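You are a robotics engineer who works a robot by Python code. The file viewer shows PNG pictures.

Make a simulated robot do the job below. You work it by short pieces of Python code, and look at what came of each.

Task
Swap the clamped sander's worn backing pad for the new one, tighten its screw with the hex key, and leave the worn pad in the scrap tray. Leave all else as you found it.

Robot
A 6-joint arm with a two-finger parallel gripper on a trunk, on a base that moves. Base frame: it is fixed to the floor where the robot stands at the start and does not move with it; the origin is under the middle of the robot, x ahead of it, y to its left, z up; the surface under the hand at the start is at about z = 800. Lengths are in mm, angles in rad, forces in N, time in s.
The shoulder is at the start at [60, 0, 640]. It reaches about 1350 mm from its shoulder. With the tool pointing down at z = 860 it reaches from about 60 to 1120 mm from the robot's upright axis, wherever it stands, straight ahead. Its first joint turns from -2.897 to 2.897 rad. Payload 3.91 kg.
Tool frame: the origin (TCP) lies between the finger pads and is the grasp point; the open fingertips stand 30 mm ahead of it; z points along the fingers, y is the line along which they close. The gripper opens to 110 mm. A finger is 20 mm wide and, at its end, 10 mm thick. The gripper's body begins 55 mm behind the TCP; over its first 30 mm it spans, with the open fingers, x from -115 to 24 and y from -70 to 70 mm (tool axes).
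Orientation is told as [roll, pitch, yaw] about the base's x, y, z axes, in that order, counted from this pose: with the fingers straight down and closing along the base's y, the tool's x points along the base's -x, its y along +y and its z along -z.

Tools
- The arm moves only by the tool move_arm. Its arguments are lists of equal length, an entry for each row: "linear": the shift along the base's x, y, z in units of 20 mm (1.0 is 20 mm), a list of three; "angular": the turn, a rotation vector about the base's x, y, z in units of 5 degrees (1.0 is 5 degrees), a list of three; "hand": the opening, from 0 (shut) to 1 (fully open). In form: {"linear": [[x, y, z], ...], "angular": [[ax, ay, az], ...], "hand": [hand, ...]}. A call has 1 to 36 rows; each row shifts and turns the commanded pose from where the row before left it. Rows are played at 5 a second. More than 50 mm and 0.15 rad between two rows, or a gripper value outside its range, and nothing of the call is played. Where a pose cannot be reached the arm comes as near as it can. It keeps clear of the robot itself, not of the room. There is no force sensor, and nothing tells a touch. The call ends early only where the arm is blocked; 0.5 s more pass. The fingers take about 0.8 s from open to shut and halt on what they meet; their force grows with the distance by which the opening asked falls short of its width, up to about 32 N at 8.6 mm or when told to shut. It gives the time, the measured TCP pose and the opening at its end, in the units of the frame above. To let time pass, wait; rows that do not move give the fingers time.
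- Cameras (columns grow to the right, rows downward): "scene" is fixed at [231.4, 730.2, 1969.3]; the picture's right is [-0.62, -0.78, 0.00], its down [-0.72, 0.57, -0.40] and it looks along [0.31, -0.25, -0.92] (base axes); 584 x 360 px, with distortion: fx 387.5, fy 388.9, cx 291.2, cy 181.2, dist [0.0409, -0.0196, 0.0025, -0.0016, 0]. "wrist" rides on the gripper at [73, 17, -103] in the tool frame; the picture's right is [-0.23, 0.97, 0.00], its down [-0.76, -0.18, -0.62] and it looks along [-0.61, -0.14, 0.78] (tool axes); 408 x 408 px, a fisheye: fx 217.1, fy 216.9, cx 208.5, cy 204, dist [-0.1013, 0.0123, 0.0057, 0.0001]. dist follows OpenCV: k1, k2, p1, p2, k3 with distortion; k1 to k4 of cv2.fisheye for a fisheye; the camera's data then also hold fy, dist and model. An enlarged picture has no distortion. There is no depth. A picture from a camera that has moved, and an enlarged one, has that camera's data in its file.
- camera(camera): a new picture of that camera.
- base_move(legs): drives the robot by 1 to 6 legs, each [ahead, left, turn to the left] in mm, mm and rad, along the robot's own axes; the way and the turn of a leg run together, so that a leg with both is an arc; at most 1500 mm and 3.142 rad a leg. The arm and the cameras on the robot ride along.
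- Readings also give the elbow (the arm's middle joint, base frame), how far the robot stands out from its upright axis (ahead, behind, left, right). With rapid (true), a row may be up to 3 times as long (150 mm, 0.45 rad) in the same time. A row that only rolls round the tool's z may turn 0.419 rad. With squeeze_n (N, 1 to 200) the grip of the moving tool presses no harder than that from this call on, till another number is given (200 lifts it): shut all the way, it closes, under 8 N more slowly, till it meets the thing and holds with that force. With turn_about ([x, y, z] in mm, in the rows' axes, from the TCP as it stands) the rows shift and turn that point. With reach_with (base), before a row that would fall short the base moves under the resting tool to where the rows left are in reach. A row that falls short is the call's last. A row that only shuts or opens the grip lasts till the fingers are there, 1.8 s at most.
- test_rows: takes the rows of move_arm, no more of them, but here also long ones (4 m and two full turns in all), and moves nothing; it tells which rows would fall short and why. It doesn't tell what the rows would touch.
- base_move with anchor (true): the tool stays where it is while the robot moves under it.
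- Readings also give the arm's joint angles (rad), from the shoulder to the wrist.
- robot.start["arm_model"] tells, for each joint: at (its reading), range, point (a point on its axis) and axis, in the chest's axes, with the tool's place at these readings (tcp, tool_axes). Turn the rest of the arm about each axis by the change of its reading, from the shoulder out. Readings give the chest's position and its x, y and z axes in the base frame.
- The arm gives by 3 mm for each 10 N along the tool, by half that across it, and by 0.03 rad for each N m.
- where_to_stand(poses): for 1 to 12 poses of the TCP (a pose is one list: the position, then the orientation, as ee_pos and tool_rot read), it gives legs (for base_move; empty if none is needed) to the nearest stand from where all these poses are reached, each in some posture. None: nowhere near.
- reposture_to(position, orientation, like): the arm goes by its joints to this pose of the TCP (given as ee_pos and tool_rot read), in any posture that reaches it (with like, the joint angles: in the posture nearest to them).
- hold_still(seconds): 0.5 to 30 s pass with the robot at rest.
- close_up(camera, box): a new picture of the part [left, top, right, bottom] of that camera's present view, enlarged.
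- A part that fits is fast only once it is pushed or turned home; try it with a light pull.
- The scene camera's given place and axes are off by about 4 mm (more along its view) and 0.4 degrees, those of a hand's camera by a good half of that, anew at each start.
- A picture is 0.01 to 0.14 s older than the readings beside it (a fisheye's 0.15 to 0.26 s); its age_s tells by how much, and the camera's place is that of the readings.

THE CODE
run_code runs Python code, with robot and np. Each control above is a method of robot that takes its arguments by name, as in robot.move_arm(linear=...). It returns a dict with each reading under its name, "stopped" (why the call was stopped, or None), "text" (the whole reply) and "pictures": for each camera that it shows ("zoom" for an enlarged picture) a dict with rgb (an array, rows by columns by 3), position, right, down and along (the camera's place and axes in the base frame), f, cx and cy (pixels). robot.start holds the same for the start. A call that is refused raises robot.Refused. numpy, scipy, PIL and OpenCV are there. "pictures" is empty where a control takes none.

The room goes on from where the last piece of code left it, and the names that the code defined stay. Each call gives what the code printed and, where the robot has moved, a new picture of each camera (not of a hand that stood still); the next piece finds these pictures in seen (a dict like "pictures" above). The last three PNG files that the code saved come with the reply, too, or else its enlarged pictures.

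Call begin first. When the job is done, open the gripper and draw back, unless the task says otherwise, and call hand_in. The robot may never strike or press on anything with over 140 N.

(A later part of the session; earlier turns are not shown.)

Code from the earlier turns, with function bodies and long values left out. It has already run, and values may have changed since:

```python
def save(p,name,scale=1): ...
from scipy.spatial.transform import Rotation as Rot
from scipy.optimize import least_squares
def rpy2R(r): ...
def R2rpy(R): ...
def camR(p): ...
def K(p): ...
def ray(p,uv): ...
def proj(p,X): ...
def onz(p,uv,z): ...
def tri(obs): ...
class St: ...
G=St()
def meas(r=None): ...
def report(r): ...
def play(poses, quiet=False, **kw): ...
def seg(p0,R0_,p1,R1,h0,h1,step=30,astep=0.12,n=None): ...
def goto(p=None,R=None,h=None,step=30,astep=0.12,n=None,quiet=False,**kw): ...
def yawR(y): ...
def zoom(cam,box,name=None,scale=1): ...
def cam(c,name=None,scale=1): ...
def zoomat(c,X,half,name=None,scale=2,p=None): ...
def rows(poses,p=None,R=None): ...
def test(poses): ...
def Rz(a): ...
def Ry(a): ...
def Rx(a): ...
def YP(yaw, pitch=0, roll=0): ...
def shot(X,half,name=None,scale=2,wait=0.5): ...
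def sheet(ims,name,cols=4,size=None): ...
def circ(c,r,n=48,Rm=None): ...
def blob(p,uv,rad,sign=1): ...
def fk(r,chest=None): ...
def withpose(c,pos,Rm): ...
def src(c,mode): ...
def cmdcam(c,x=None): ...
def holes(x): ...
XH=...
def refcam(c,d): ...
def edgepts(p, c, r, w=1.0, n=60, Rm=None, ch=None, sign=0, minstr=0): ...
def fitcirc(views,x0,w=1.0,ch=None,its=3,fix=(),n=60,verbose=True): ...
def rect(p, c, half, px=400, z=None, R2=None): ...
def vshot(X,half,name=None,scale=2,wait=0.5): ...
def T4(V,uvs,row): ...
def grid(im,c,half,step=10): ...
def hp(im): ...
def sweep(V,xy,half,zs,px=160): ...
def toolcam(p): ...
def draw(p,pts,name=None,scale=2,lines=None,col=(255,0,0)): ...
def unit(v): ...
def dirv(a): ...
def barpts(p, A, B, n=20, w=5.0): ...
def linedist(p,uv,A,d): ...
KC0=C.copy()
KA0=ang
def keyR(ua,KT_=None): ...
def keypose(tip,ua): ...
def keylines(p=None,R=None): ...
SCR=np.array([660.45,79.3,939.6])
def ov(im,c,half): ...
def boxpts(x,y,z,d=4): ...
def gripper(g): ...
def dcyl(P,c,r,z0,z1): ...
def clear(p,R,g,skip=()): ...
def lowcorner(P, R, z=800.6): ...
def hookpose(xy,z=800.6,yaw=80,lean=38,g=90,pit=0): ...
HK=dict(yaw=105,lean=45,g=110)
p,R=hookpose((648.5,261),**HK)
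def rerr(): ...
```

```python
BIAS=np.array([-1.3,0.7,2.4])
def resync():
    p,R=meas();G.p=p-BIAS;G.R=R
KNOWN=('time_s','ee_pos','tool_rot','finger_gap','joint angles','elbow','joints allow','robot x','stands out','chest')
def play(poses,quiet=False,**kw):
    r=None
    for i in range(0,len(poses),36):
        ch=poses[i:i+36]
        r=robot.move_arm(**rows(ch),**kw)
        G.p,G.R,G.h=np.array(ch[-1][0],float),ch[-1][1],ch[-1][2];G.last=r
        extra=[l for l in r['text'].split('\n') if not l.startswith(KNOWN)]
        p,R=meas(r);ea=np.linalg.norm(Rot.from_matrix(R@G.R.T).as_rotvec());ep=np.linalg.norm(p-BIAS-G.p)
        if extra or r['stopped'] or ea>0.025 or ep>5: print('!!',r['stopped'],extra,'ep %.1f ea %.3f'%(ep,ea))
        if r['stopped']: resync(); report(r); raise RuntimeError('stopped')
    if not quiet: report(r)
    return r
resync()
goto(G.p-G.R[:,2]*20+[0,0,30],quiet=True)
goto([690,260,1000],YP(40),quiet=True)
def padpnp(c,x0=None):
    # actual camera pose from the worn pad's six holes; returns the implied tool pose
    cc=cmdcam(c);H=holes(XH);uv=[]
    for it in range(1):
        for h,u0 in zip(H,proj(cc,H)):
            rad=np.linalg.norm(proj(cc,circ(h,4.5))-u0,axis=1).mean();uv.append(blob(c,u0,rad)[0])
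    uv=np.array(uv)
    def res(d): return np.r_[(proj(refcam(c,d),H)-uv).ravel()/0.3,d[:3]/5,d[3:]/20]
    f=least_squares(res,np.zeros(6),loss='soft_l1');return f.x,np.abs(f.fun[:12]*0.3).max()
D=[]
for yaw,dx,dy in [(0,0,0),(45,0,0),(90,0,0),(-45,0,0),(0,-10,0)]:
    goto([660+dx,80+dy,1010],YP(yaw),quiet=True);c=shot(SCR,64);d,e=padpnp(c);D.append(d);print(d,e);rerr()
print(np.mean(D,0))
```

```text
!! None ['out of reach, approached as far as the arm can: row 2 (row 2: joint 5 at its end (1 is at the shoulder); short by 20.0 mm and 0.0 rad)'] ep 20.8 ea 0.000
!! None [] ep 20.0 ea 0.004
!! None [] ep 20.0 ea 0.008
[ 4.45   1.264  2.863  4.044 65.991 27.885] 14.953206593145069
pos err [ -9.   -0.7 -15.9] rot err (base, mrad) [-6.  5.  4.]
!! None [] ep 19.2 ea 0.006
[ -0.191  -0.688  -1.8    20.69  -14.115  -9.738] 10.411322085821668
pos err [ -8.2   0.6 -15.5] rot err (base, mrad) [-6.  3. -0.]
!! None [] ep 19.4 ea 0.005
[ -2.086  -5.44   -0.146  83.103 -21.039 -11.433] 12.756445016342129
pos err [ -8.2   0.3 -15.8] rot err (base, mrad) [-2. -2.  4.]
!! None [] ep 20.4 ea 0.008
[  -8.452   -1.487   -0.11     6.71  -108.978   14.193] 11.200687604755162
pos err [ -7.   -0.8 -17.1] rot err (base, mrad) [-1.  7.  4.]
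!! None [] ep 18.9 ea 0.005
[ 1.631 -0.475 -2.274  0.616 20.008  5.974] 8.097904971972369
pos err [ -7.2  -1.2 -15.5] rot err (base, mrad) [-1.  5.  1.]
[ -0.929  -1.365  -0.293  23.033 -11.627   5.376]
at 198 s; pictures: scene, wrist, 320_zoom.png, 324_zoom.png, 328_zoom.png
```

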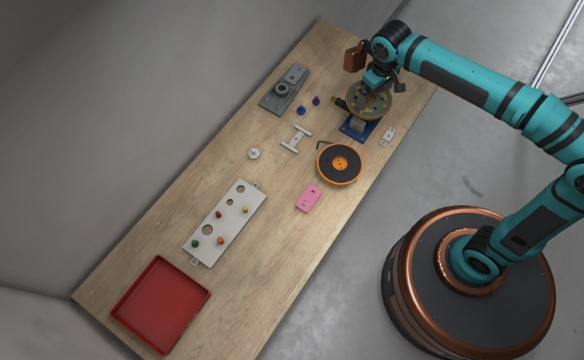

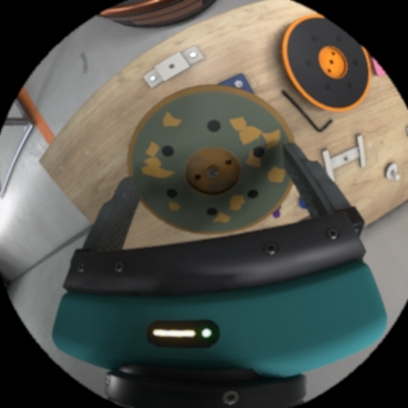

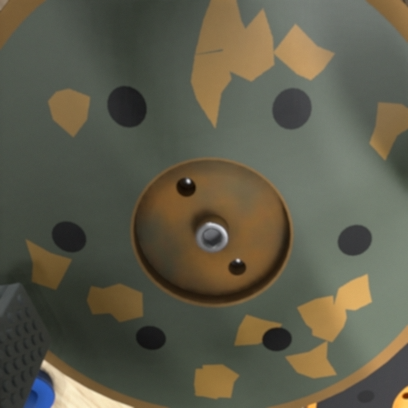

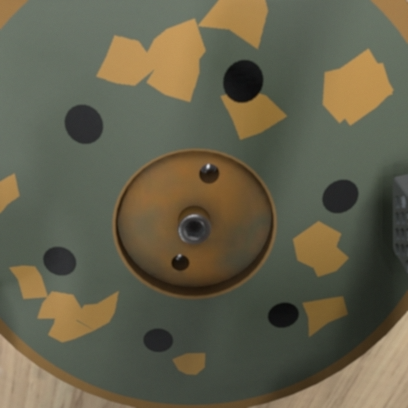

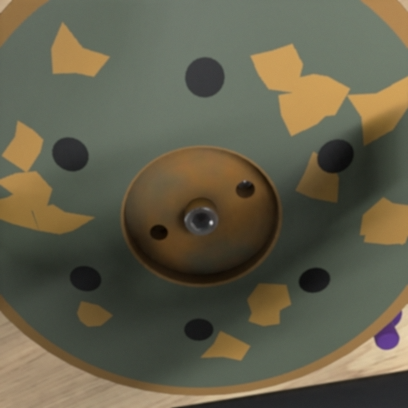

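```python
def play(poses,quiet=False,**kw):
    r=None
    for i in range(0,len(poses),36):
        ch=poses[i:i+36]
        r=robot.move_arm(**rows(ch),**kw)
        G.p,G.R,G.h=np.array(ch[-1][0],float),ch[-1][1],ch[-1][2];G.last=r
        extra=[l for l in r['text'].split('\n') if not l.startswith(KNOWN)]
        p,R=meas(r);ea=np.linalg.norm(Rot.from_matrix(R@G.R.T).as_rotvec());ep=np.linalg.norm(p-BIAS-G.p)
        if extra or r['stopped'] or ea>0.025 or ep>5: print('!!',r['stopped'],extra,'ep %.1f ea %.3f'%(ep,ea))
        if r['stopped'] or any('reach' in e for e in extra): resync(); report(r); raise RuntimeError('stopped or short')
    if not quiet: report(r)
    return r
G.p=G.p+np.array([-7.9,-0.4,-16.0])-BIAS;G.R=Rot.from_rotvec([-.003,.0036,.002]).as_matrix()@G.R
for rnd in range(2):
    D=[]
    for yaw,dx,dy,z in [(0,0,0,1005),(45,-10,-10,1010),(90,0,-10,1020),(135,10,-10,1010),(-45,-10,10,1010),(-90,0,10,1030)]:
        goto([650+dx,80+dy,z],YP(yaw),quiet=True);c=shot(SCR,64);d,e=padpnp(c);D.append(np.r_[d,Rot.from_matrix(G.R.T@meas()[1]).as_rotvec()*1000,Rot.from_matrix(G.R.T@Rot.from_rotvec(d[3:]/1000).as_matrix()@G.R).as_rotvec()*1000]);print(d,round(e,2),(meas()[0]-G.p).round(1))
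    m=np.mean(D,0);print('mean',m)
    if rnd==0:
        G.p=G.p+m[:3];G.R=G.R@Rot.from_rotvec(m[9:]/1000).as_matrix()
```

```text
[ 0.162 -0.54  -0.332  1.607  2.855 -0.904] 0.22 [-1.5 -1.1  2.5]
[ 0.278  0.635 -0.901 -3.912 -0.298 -0.612] 0.05 [-0.7  1.6  2.4]
[ 0.431  0.508 -0.556 -6.239 -0.741  0.086] 0.11 [-0.7  0.9  1.7]
[ 0.399  0.133  0.349 -0.989 -0.822 -0.144] 0.21 [-0.3  1.1  2.3]
!! None ['out of reach, approached as far as the arm can: row 8 (row 8: joint 6 at its end (1 is at the shoulder); short by 1.0 mm and 0.105 rad)'] ep 19.4 ea 2.355
t 208.9 pos [653.8, 78.6, 1011.1] rot [0.006, 0.001, -3.14] gap 110.2 j [-0.134, 0.002, 0.0, 1.679, -0.007, 1.461, -3.009] stop None | err [-1.3  0.7  2.4]
Traceback (most recent call last):
  File "code31", line 18, in <module>
    goto([650+dx,80+dy,z],YP(yaw),quiet=True);c=shot(SCR,64);d,e=padpnp(c);D.append(np.r_[d,Rot.from_matrix(G.R.T@meas()[1]).as_rotvec()*1000,Rot.from_matrix(G.R.T@Rot.from_rotvec(d[3:]/1000).as_matrix()@G.R).as_rotvec()*1000]);print(d,round(e,2),(meas()[0]-G.p).round(1))
    ~~~~^^^^^^^^^^^^^^^^^^^^^^^^^^^^^^^^^^^^^
  File "code4", line 29, in goto
    return play(seg(G.p,G.R,p,R,G.h,h,step,astep,n),quiet=quiet,**kw)
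  File "code31", line 11, in play
    if r['stopped'] or any('reach' in e for e in extra): resync(); report(r); raise RuntimeError('stopped or short')
                                                                              ^^^^^^^^^^^^^^^^^^^^^^^^^^^^^^^^^^^^^^
RuntimeError: stopped or short
at 209 s; pictures: scene, wrist, 337_zoom.png, 341_zoom.png, 345_zoom.png
```

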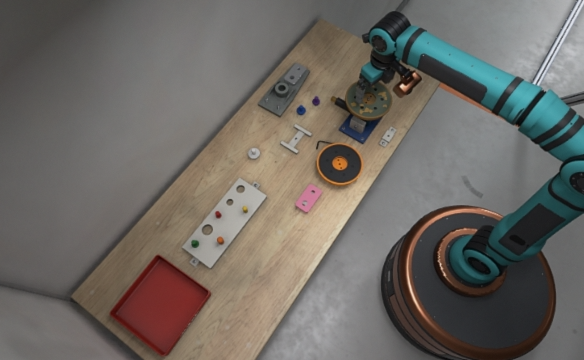

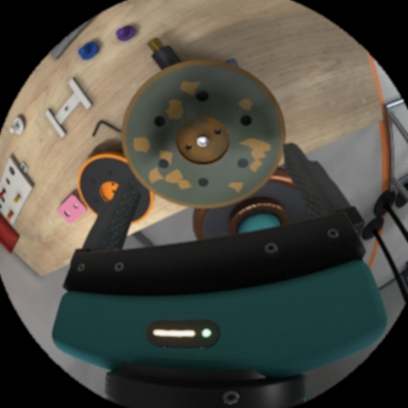

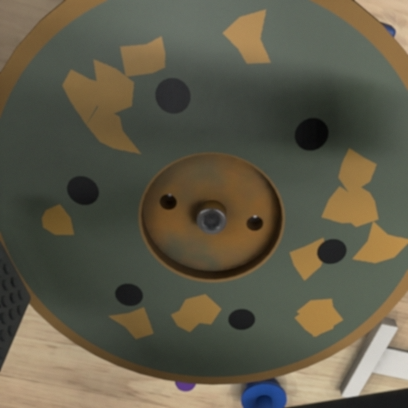

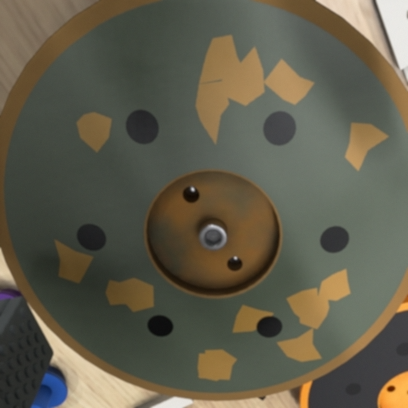

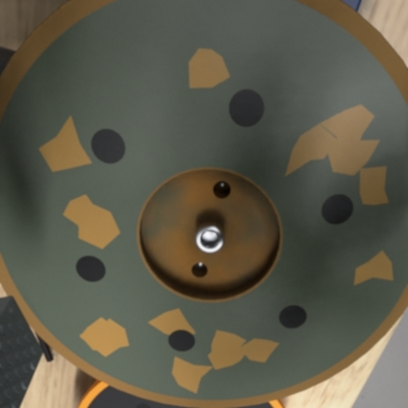

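```python
_play=play
def play(poses,quiet=False,**kw):
    r=None
    for i in range(0,len(poses),36):
        ch=poses[i:i+36]
        t=robot.test_rows(**rows(ch))['text']
        if not t.startswith('every row is in reach'): raise RuntimeError('not played: '+t)
        r=_play(ch,quiet=True,**kw)
    if not quiet: report(r)
    return r
goto([655,80,1015],YP(140),quiet=True)
def syncround(apply=True):
    D=[]
    L=[(135,10,-10,1010),(90,0,-10,1020),(45,-10,-10,1010),(0,0,0,1005),(-45,-10,10,1010),(-90,0,10,1030)]
    if R2rpy(G.R)[2]<0: L=L[::-1]
    for yaw,dx,dy,z in L:
        goto([650+dx,80+dy,z],YP(yaw),quiet=True);c=shot(SCR,64);d,e=padpnp(c);D.append(np.r_[d,G.R.T@d[3:]]);print(d,round(e,2),(meas()[0]-G.p).round(1))
    m=np.mean(D,0);print('mean',m)
    if apply: G.p=G.p+m[:3];G.R=G.R@Rot.from_rotvec(m[6:]/1000).as_matrix()
    return m
syncround();syncround()
```

```text
[ 0.174 -0.1    1.36  -5.582  2.47   0.24 ] 0.23 [-1.1  1.2  4. ]
[ 0.792  0.11   0.824 -1.277  5.611 -0.979] 0.17 [-0.7  0.5  3.3]
[-0.052  0.242  1.111  1.98   1.593  0.034] 0.2 [-1.   1.5  3.9]
[-0.017  0.26   0.942 -2.457 -0.565  0.402] 0.14 [-1.3  1.1  3.1]
[ 0.444 -0.101  0.834 -0.007  0.784  2.512] 0.14 [ 0.6 -0.4  3.5]
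[ 0.706 -0.742  1.33   1.624  4.911  0.839] 0.16 [-0.5 -0.4  3. ]
mean [ 0.341 -0.055  1.067 -0.953  2.467  0.508 -0.984  0.802 -0.508]
[ 0.19  -0.455 -0.015 -0.212  4.295  0.921] 0.15 [-0.7 -0.3  2.6]
[ 0.109  0.028  0.505 -0.536  2.872 -2.969] 0.23 [0.1 0.3 3.1]
[-0.139 -0.16  -0.01   8.329 -1.089  0.711] 0.19 [-1.6  0.   2.5]
[ 0.102 -0.118 -0.177 -0.49   0.319 -0.57 ] 0.18 [-0.9  0.4  2.7]
[-0.46   0.57  -0.754 -0.313 -0.79  -1.116] 0.1 [-1.1  0.8  1.9]
[ 0.577  0.471 -0.092 -3.91   4.931 -4.433] 0.14 [-0.6  2.   1.6]
mean [ 0.063  0.056 -0.09   0.478  1.756 -1.243 -1.161  0.086  1.243]
at 238 s; pictures: scene, wrist, 399_zoom.png, 404_zoom.png, 409_zoom.png
```

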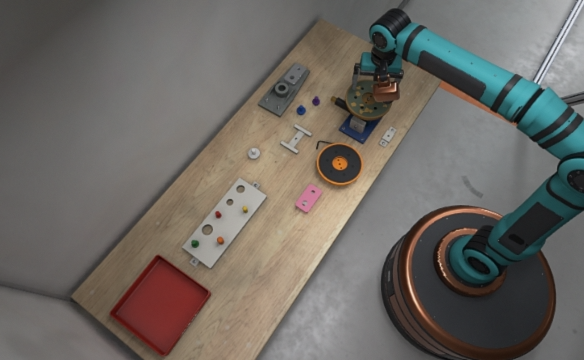

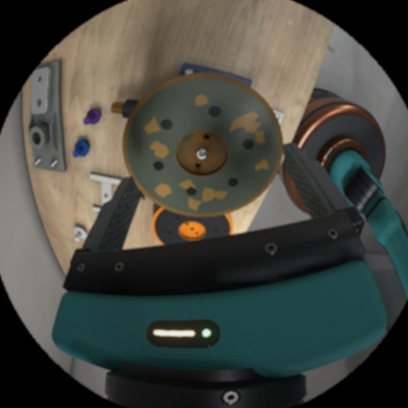

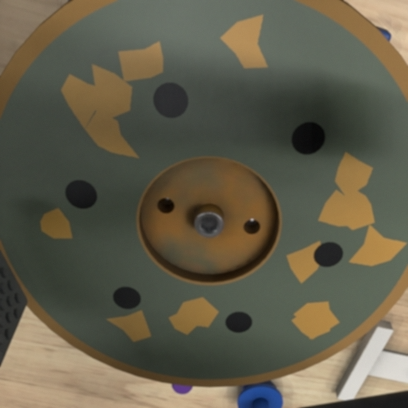

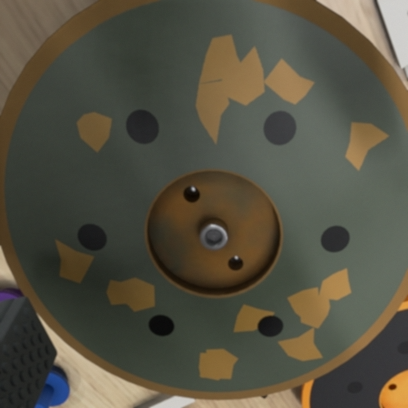

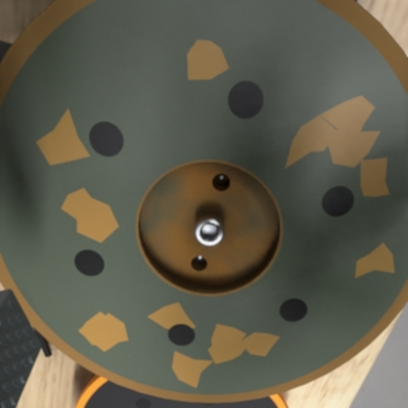

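```python
goto([690,250,1010],YP(135),quiet=True)
K2=[]
for p,R in [([700,245,900],YP(135)),([690,250,900],YP(170)),([690,270,900],YP(100))]:
    print(clear(np.array(p,float),R,110))
    goto(p,R,quiet=True);K2.append(vshot([672,235,803],62))
c=[680,240,803.5]
sheet([ov(rect(v,c,65,780),c,65) for v in K2],'a.png',2)
```

```text
{}
{}
{}
at 247 s; pictures: scene, wrist, a.png
```

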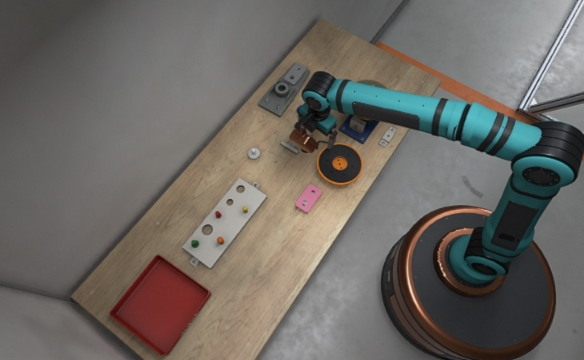

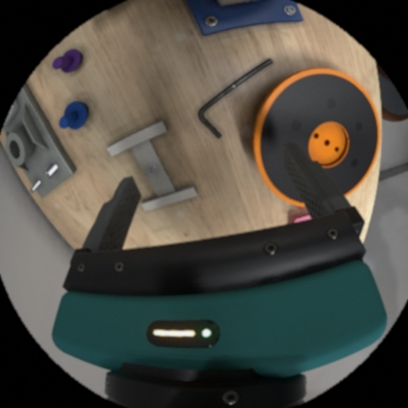

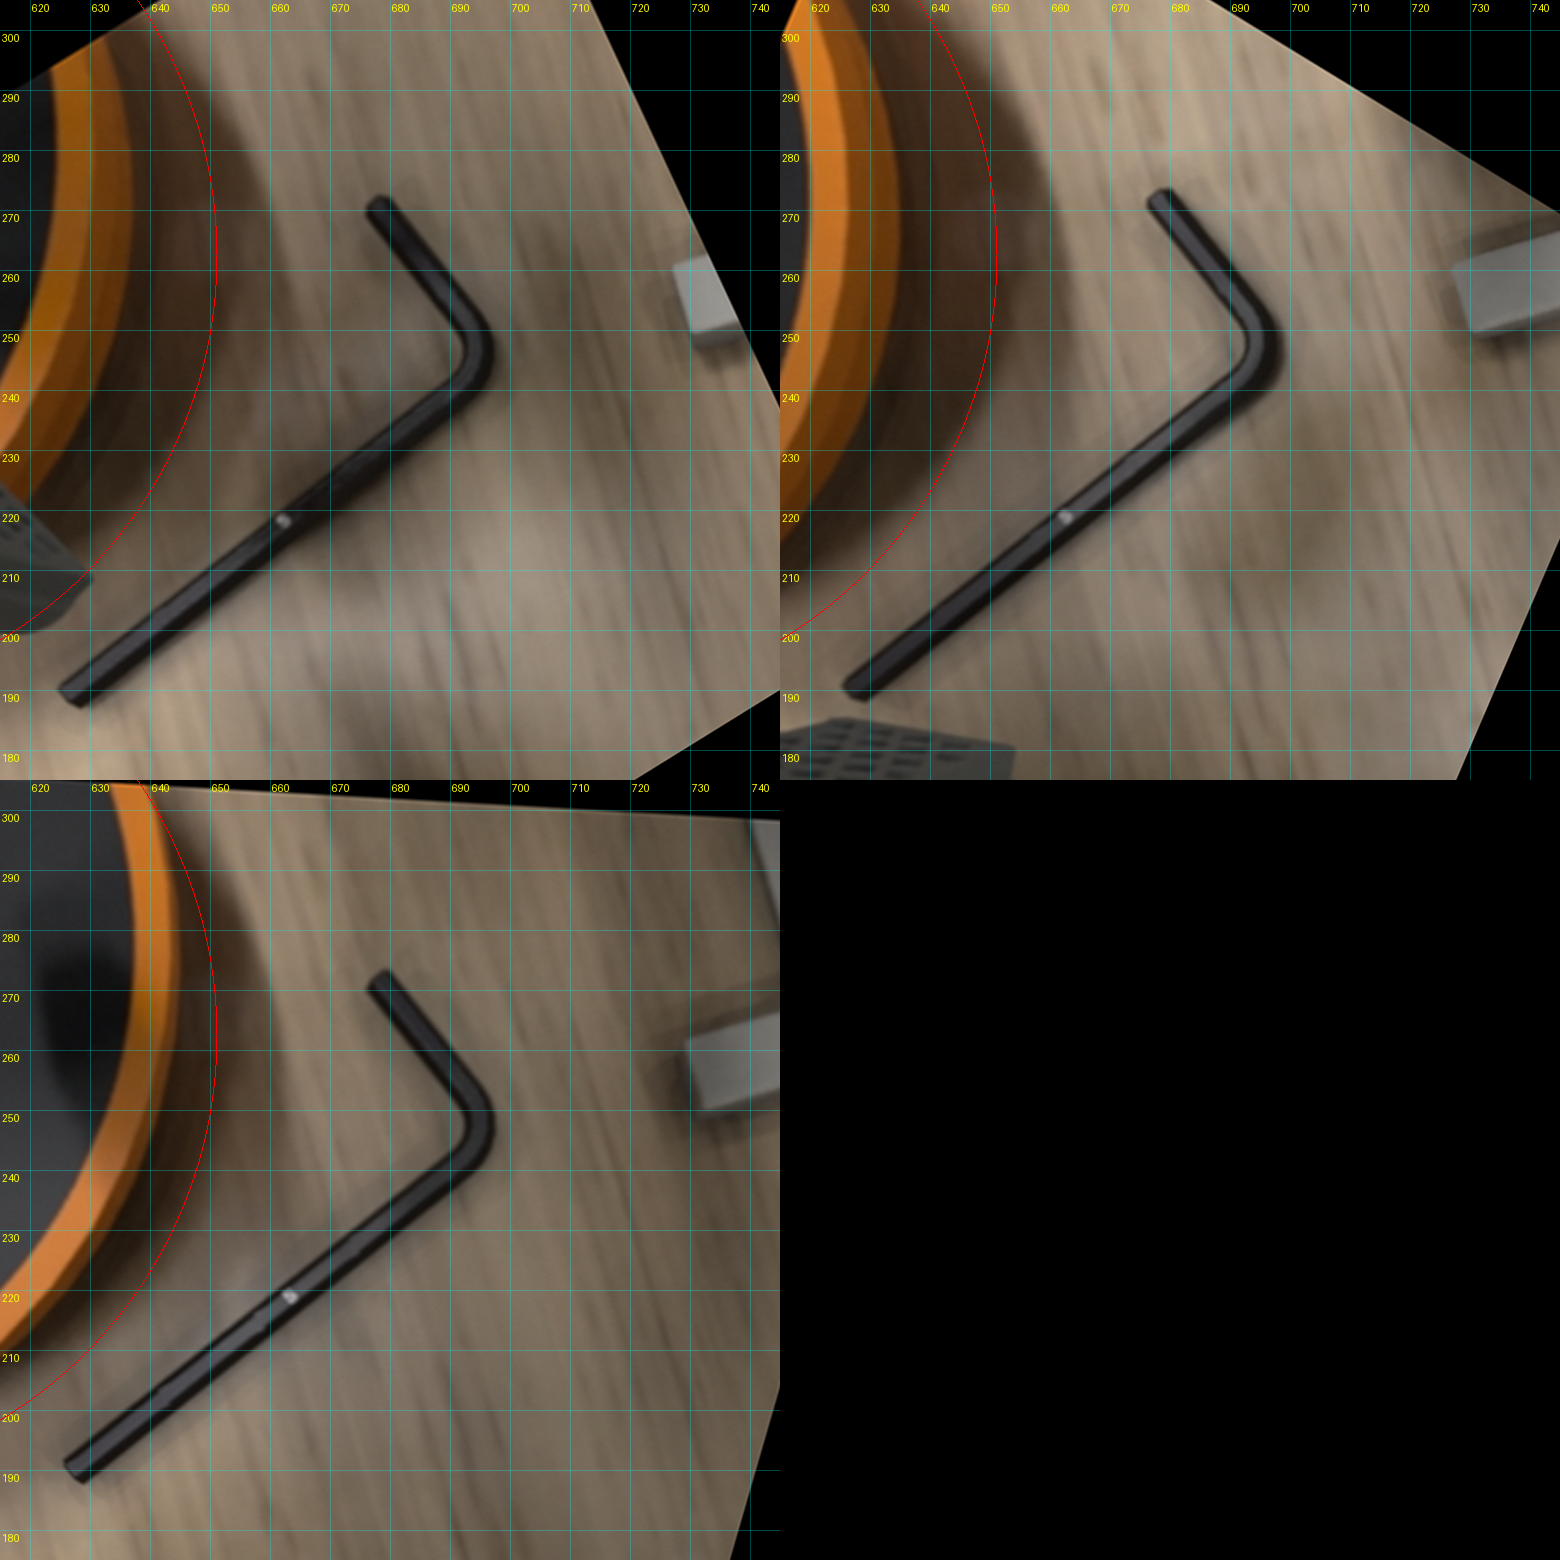

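```python
def fitkey(V,C,ang,zfix=None,Lr=(14,86)):
    C=np.array(C,float)
    for it in range(2):
        u=dirv(ang);s_=dirv(ang-90)
        L=[barpts(v,C+u*Lr[0],C+u*Lr[1]) for v in V];S=[barpts(v,C+s_*12,C+s_*30,10) for v in V]
        def res(x):
            return np.concatenate([linedist(v,l[0],x[:3],dirv(x[3])) for v,l in zip(V,L) if len(l[0])]+[linedist(v,l[0],x[:3],dirv(x[3]-90)) for v,l in zip(V,S) if len(l[0])]+[[0 if zfix is None else 30*(x[2]-zfix)]])
        f=least_squares(res,[*C,ang],loss='soft_l1',f_scale=.3);C=f.x[:3];ang=f.x[3]
    print('key',f.x,np.std(f.fun).round(2));return C,ang
fitkey(K2,[698.3,245.7,803.3],218.3)
C2,A2=fitkey(K2,[698.3,245.7,803.3],218.3,803.3)
u2=dirv(A2);s2=dirv(A2-90)
R=YP(A2-180);P=C2+u2*33;P[2]=830.7
print(clear(P,R,12))
goto([690,250,960],YP(70),quiet=True);goto([*P[:2],930],R,h=12/110,n=8,quiet=True);goto(P+[0,0,12],step=20,quiet=True)
z=vshot(C2+u2*45,60);kl2=[[C2+u2*90,C2,C2+s2*33.8]];draw(z,[C2],'a',2,lines=kl2)
```

```text
key [698.136 246.312 801.637 218.424] 0.35
key [698.324 246.02  803.299 218.483] 0.39
{'finger': {'table': 0.4, 'newpad': 5.2}, 'body': {'sanderpad': 16.8}, 'wrist': {'sanderpad': 12.4}}
at 253 s; pictures: scene, wrist, a.png
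```

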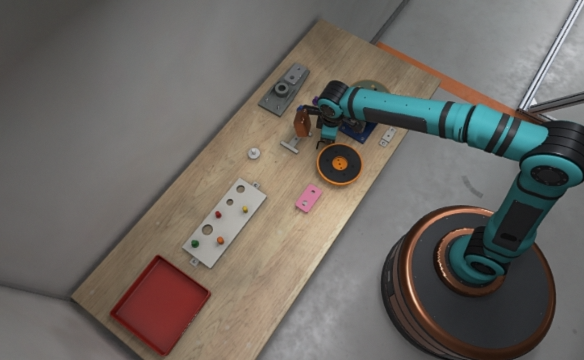

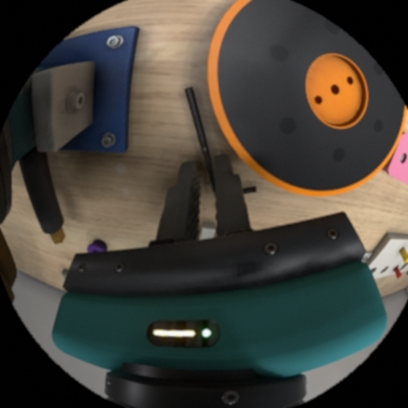

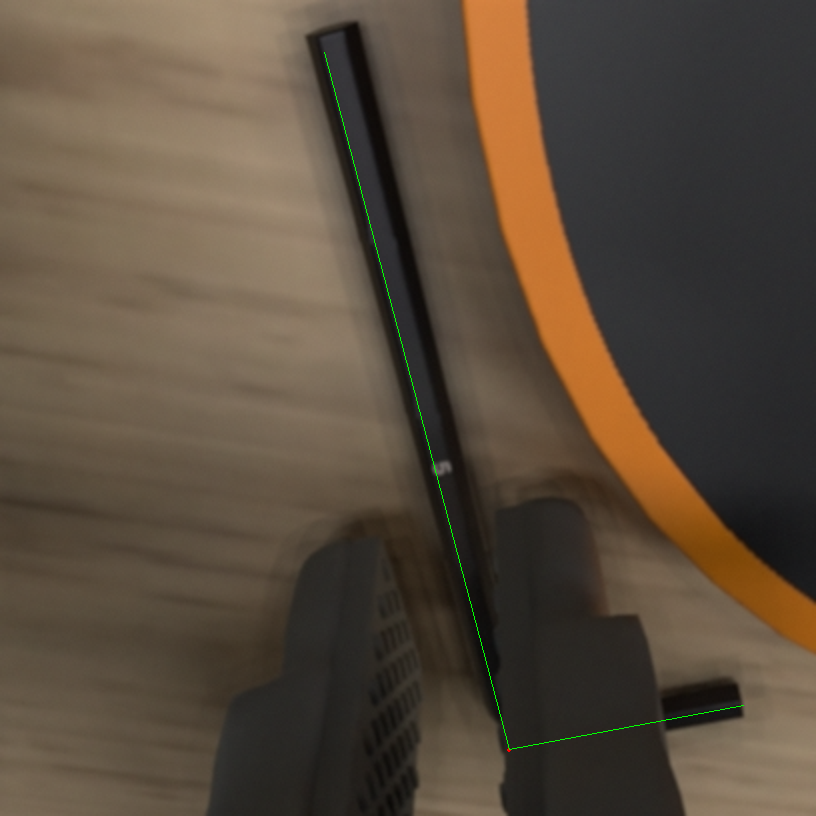

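```python
P=P+R@[0,1.2,0];C2=C2+R@[0,1.2,0];kl2=[[C2+u2*90,C2,C2+s2*33.8]]
for zz in (835,832,830.8,829.6):
    goto([*P[:2],zz],step=3,quiet=True);G.last=robot.hold_still(seconds=.5);print(zz,meas()[0][2],fk(G.last)[0][2].round(1))
play([(G.p,G.R,0)]*6,squeeze_n=15)
ims=[]
def watch(X=None,half=60):
    z=shot(G.p+G.R@[22,0,28] if X is None else X,half,wait=0);print('t',G.last['time_s'],'gap',G.last['finger_gap']);return z
ims.append(watch()['rgb'])
goto([*P[:2],835],step=2,quiet=True);ims.append(watch()['rgb'])
for i in range(4):
    G.last=robot.hold_still(seconds=2);ims.append(watch()['rgb'])
sheet(ims,'a.png',3,(540,540))
```

```text
835 834.7 839.6
832 834.2 835.9
830.8 832.8 835.3
829.6 831.1 834.0
t 260.1 pos [671.0, 228.0, 831.5] rot [0.002, 0.003, 0.679] gap 5.2 j [-0.356, 0.143, 0.0, 1.848, 0.0, 1.148, -0.321] stop None | err [-0.7  1.6  1.9]
t 260.1 gap 5.2
t 261.2 gap 5.2
t 263.2 gap 5.2
t 265.2 gap 5.2
t 267.2 gap 5.2
t 269.2 gap 5.2
at 269 s; pictures: scene, wrist, a.png
```

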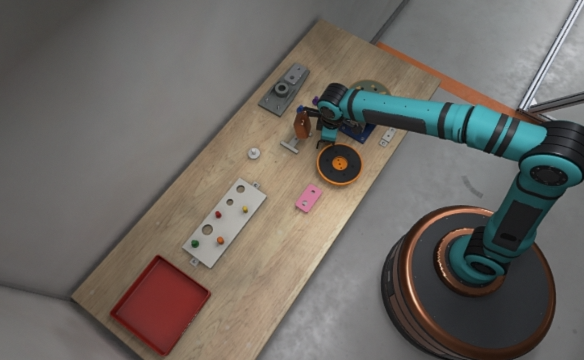

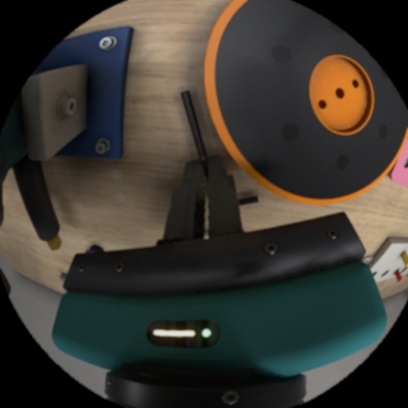

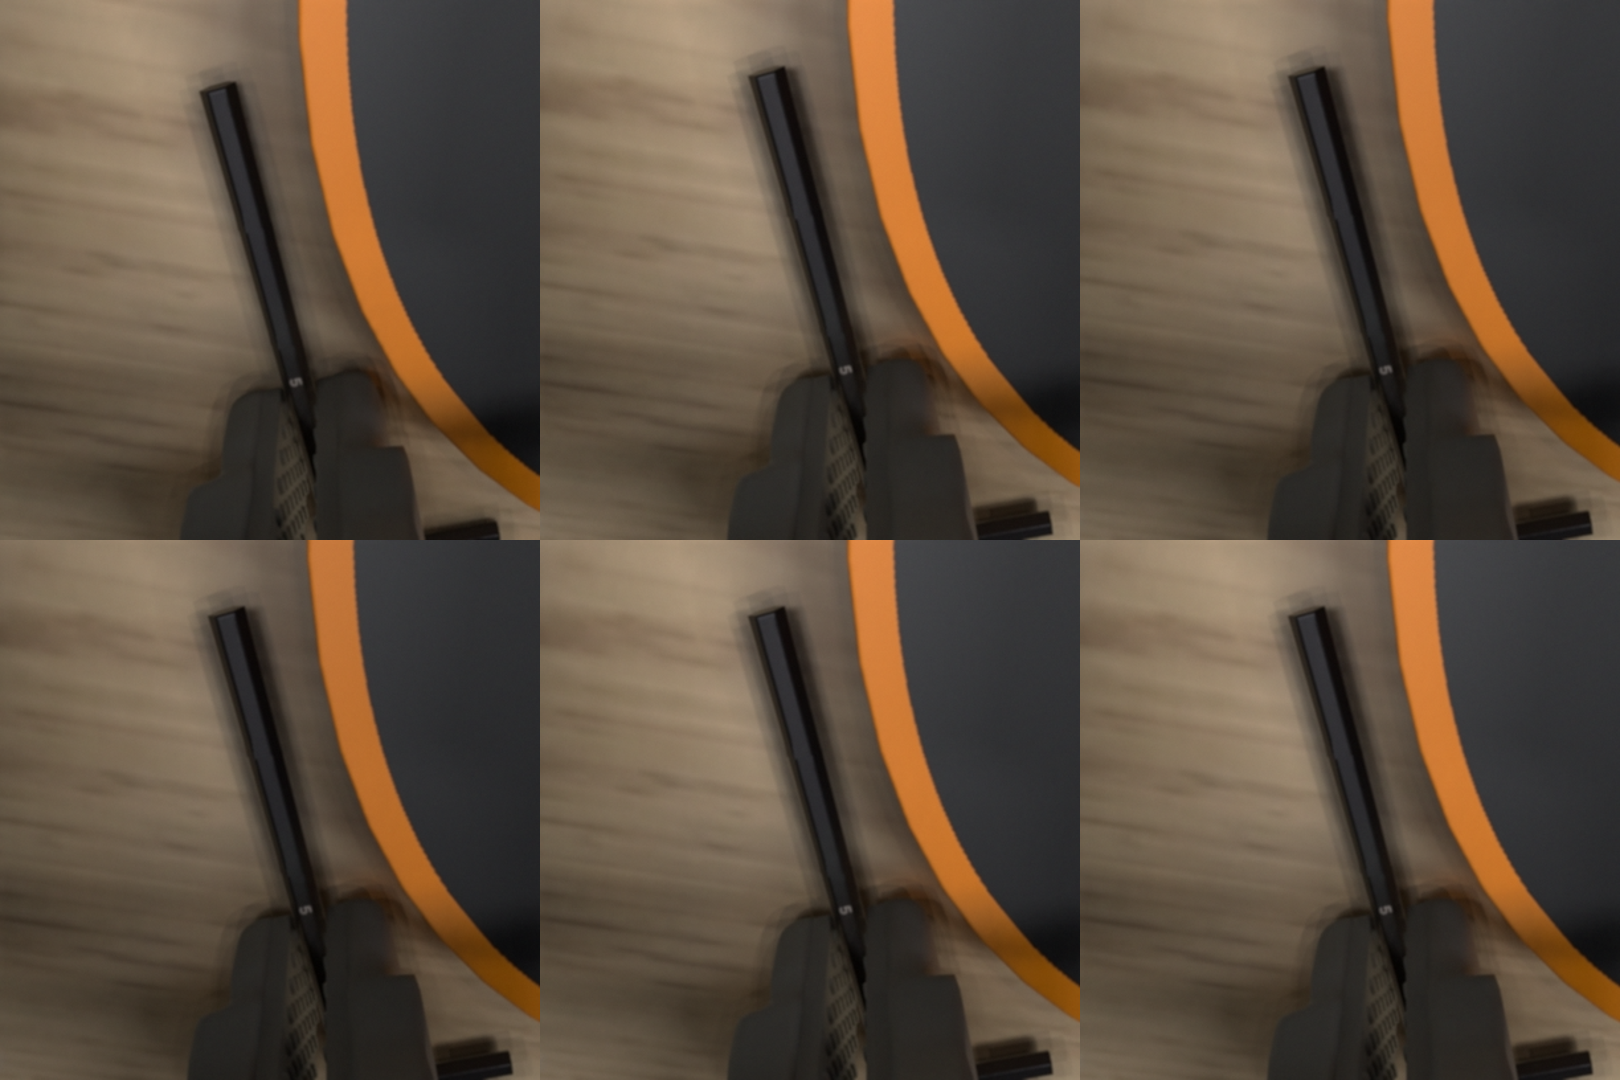

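```python
def hshot(box,name=None,scale=2,wait=0.4):
    if wait: G.last=robot.hold_still(seconds=max(.5,wait))
    z=zoom('wrist',box,name,scale);z['cmdp']=G.p.copy();z['cmdR']=G.R.copy();z['tcp'],z['R']=meas();z['last']={k:v for k,v in G.last.items() if k!='pictures'};return z
BX=[140,80,270,210]
u0=dirv(KA0);s0=dirv(KA0-90)
Pr=KC0+u0*33;Pr[2]=846
Rr=YP(KA0-180)
path=[([690,232,836],R),([705,240,846],R),([725,270,846],YP(-10)),(Pr,Rr)]
for p_,R_ in path: print(clear(np.array(p_,float),R_,6))
ims=[hshot(BX,wait=0)['rgb']]
for p_,R_ in path:
    goto(p_,R_,step=5,astep=0.07);ims.append(hshot(BX)['rgb'])
    if G.last['finger_gap']<3: break
sheet(ims,'a.png',3,(540,540))
```

```text
{'finger': {'table': 5.7, 'newpad': 22.6}, 'wrist': {'sanderpad': 22.3}, 'cam': {'sanderpad': 22.5}}
{'finger': {'table': 15.7}, 'cam': {'sanderpad': 23.7}}
{'finger': {'table': 15.7}}
{'finger': {'table': 15.7}}
t 270.5 pos [689.4, 233.3, 838.2] rot [0.002, 0.005, 0.679] gap 5.2 j [-0.356, 0.169, 0.0, 1.803, 0.0, 1.169, -0.323] stop None | err [-0.6  1.3  2.2]
t 272.2 pos [702.6, 241.5, 847.6] rot [0.002, 0.005, 0.679] gap 5.2 j [-0.36, 0.19, 0.0, 1.756, 0.0, 1.194, -0.319] stop None | err [-2.4  1.5  1.6]
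t 275.9 pos [723.8, 271.9, 845.1] rot [0.0, -0.002, -0.169] gap 5.2 j [-0.389, 0.237, 0.0, 1.695, -0.002, 1.206, 0.56] stop None | err [-1.2  1.9 -0.9]
t 280.4 pos [738.4, 290.2, 846.5] rot [0.001, -0.003, -1.29] gap 5.2 j [-0.405, 0.272, 0.0, 1.646, -0.003, 1.22, 1.696] stop None | err [-1.7  1.6  0.5]
at 281 s; pictures: scene, wrist, a.png
```

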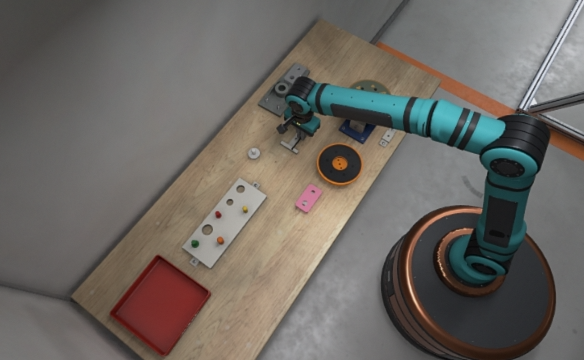

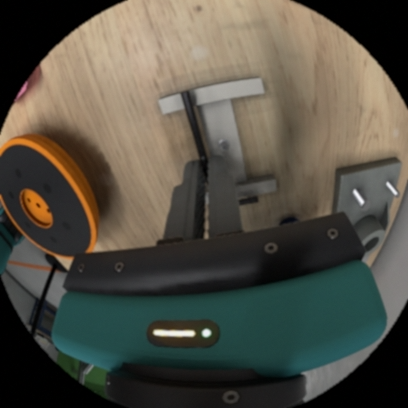

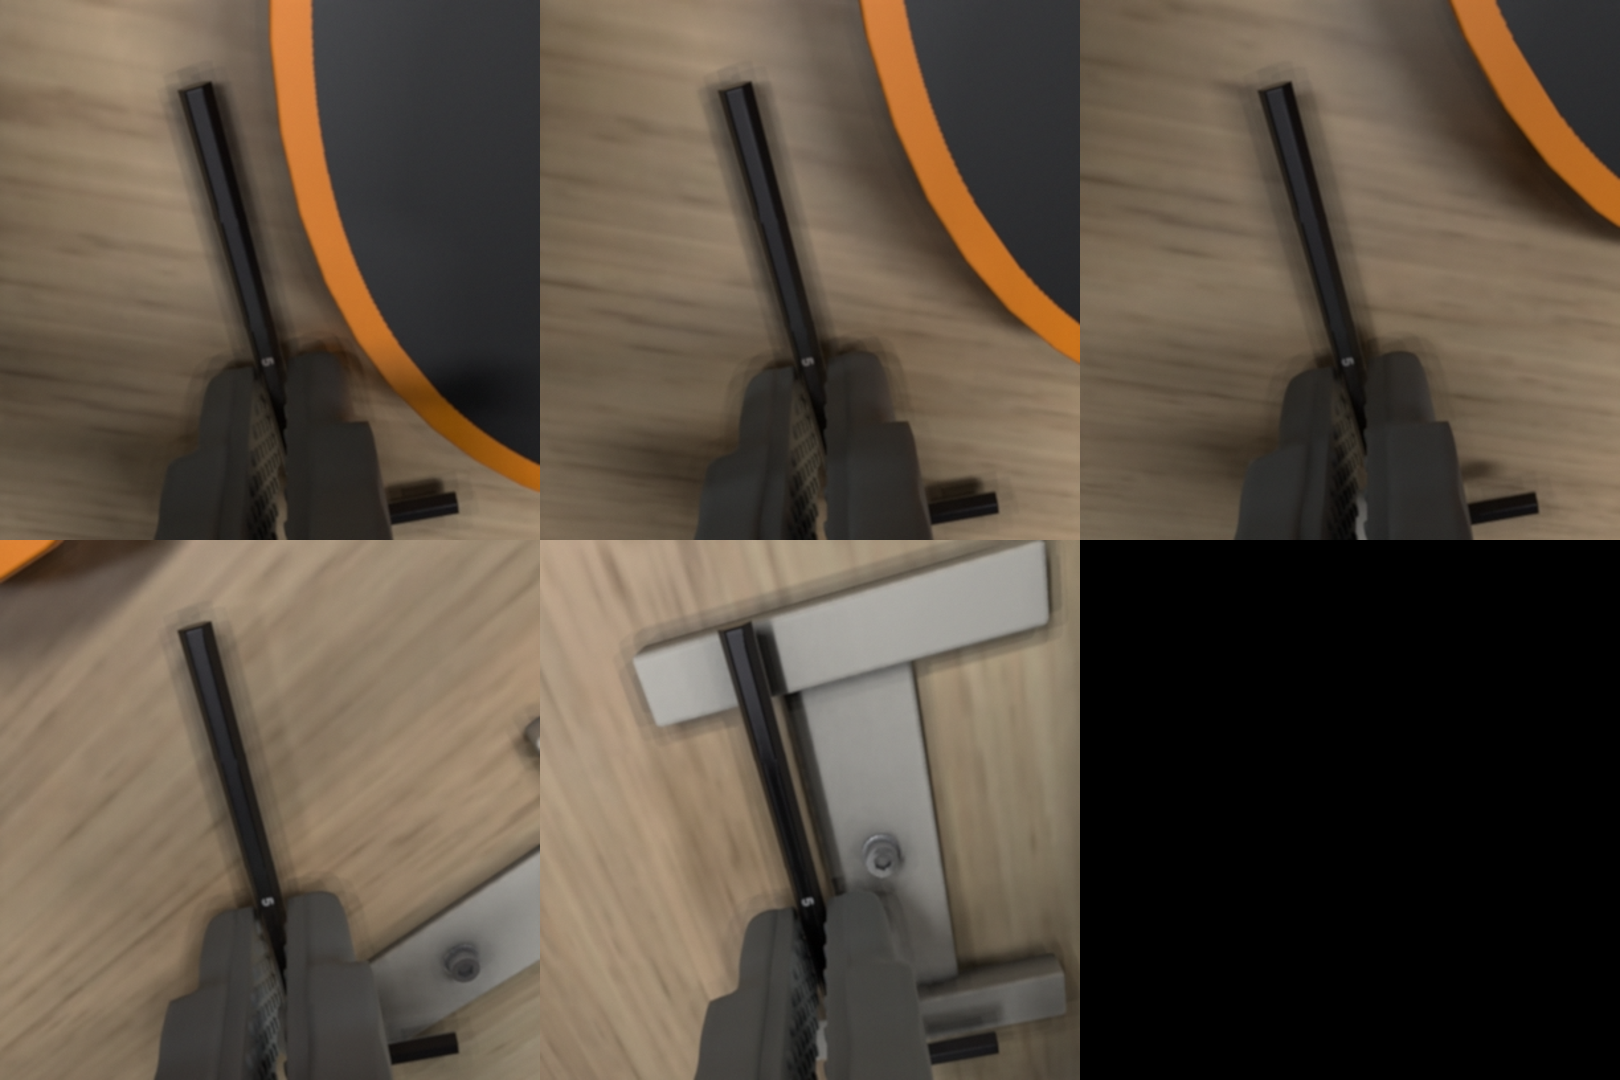

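```python
goto([*Pr[:2],840.0],step=2)
goto(h=12/110,n=1);goto(G.p+[0,0,40],step=10,quiet=True)
goto(R=YP(20),h=1,quiet=True)
K3=[]
for p_,R_ in [([745,300,880],YP(20)),([745,300,880],YP(75)),([745,300,880],YP(150)),([740,290,870],YP(105.7))]:
    goto(p_,R_,quiet=True);K3.append(vshot([745,300,808],60))
C3,A3=fitkey(K3,KC0,KA0)
c=[750,305,812]
sheet([grid(rect(v,c,55,600),c,55) for v in K3],'a.png',2)
```

```text
t 281.8 pos [740.3, 289.6, 841.9] rot [-0.001, -0.003, -1.29] gap 5.2 j [-0.405, 0.276, 0.0, 1.653, -0.003, 1.213, 1.696] stop None | err [0.2 1.  1.9]
t 282.4 pos [739.8, 289.2, 840.7] rot [-0.002, -0.005, -1.291] gap 12.2 j [-0.405, 0.276, 0.0, 1.653, -0.005, 1.211, 1.696] stop None | err [-0.3  0.6  0.7]
key [748.723 257.092 811.367 105.556] 0.63
at 297 s; pictures: scene, wrist, a.png
```

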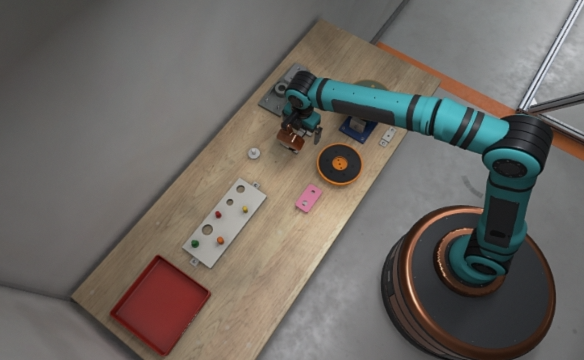

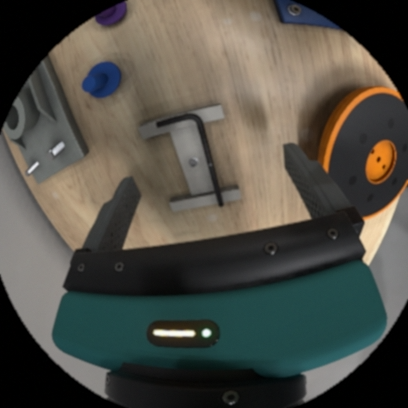

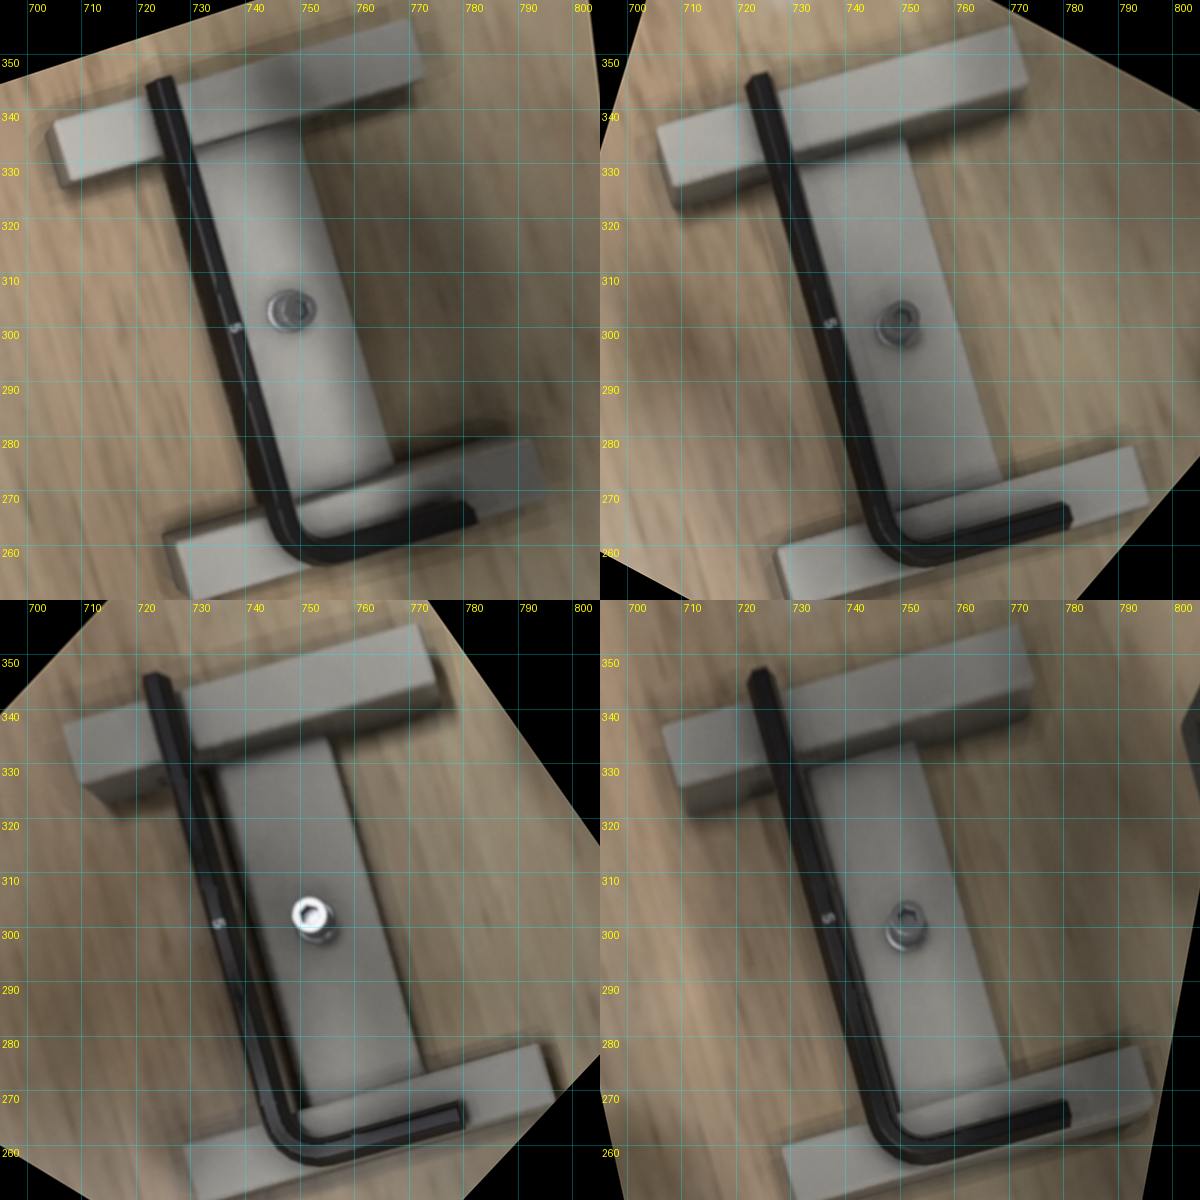

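```python
C3=(C3+KC0)/2;A3=105.65;u3=dirv(A3);s3=dirv(A3-90)
R=YP(A3);P=C3+u3*26;P[2]=834.8
print(clear(P,R,13))
goto(P+[0,0,25],R,h=13/110,n=4,quiet=True);goto(P,step=5,quiet=True)
BX=[120,90,260,230]
ims=[hshot(BX)['rgb']]
play([(G.p,G.R,0)]*6,squeeze_n=15);ims.append(hshot(BX)['rgb'])
KT=dict(C=R.T@(C3-P),u=R.T@u3,s=R.T@s3);print(KT)
goto(G.p+[0,0,6],step=2);ims.append(hshot(BX)['rgb'])
goto(G.p+[0,0,20],step=8);goto(G.p+[0,0,-20],step=8);ims.append(hshot(BX)['rgb'])
sheet(ims,'a.png',2,(600,600))
# check the planned side grip
UA=30;CP=np.array([660.4,79.3,942.1])+dirv(UA)*24
def sideR(ua):
    tz=dirv(ua-90);tx=-dirv(ua);return np.array([tx,np.cross(tz,tx),tz]).T
RS=sideR(UA);PS=CP+dirv(UA)*65-RS[:,2]*17
print(clear(PS,RS,16));test([(np.array([720,200,1050]),YP(UA),0),(PS-RS[:,2]*40+[0,0,60],RS,0),(PS,RS,0)])
```

```text
{'finger': {'table': 4.5}}
t 303.4 pos [740.2, 284.3, 835.8] rot [0.004, -0.001, 1.852] gap 5.0 j [-0.394, 0.278, 0.0, 1.66, 0.002, 1.203, -1.457] stop None | err [-1.7  2.3  1. ]
{'C': array([26.   , -0.   , 23.102]), 'u': array([-1.,  0.,  0.]), 's': array([-0., -1.,  0.])}
t 305.1 pos [740.3, 284.5, 842.3] rot [0.002, -0.001, 1.852] gap 5.0 j [-0.394, 0.272, 0.0, 1.655, 0.002, 1.211, -1.457] stop None | err [-1.6  2.5  1.5]
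t 306.9 pos [740.4, 282.8, 862.8] rot [0.002, -0.001, 1.85] gap 5.0 j [-0.394, 0.264, 0.0, 1.627, 0.002, 1.248, -1.457] stop None | err [-1.5  0.8  2. ]
t 307.9 pos [741.8, 284.1, 842.0] rot [0.004, -0.001, 1.852] gap 5.0 j [-0.394, 0.274, 0.0, 1.653, 0.002, 1.213, -1.457] stop None | err [-0.1  2.1  1.2]
{'finger': {'sanderpad': 4.0}, 'body': {'sanderpad': 22.0}}
every row is in reach
at 308 s; pictures: scene, wrist, a.png
```

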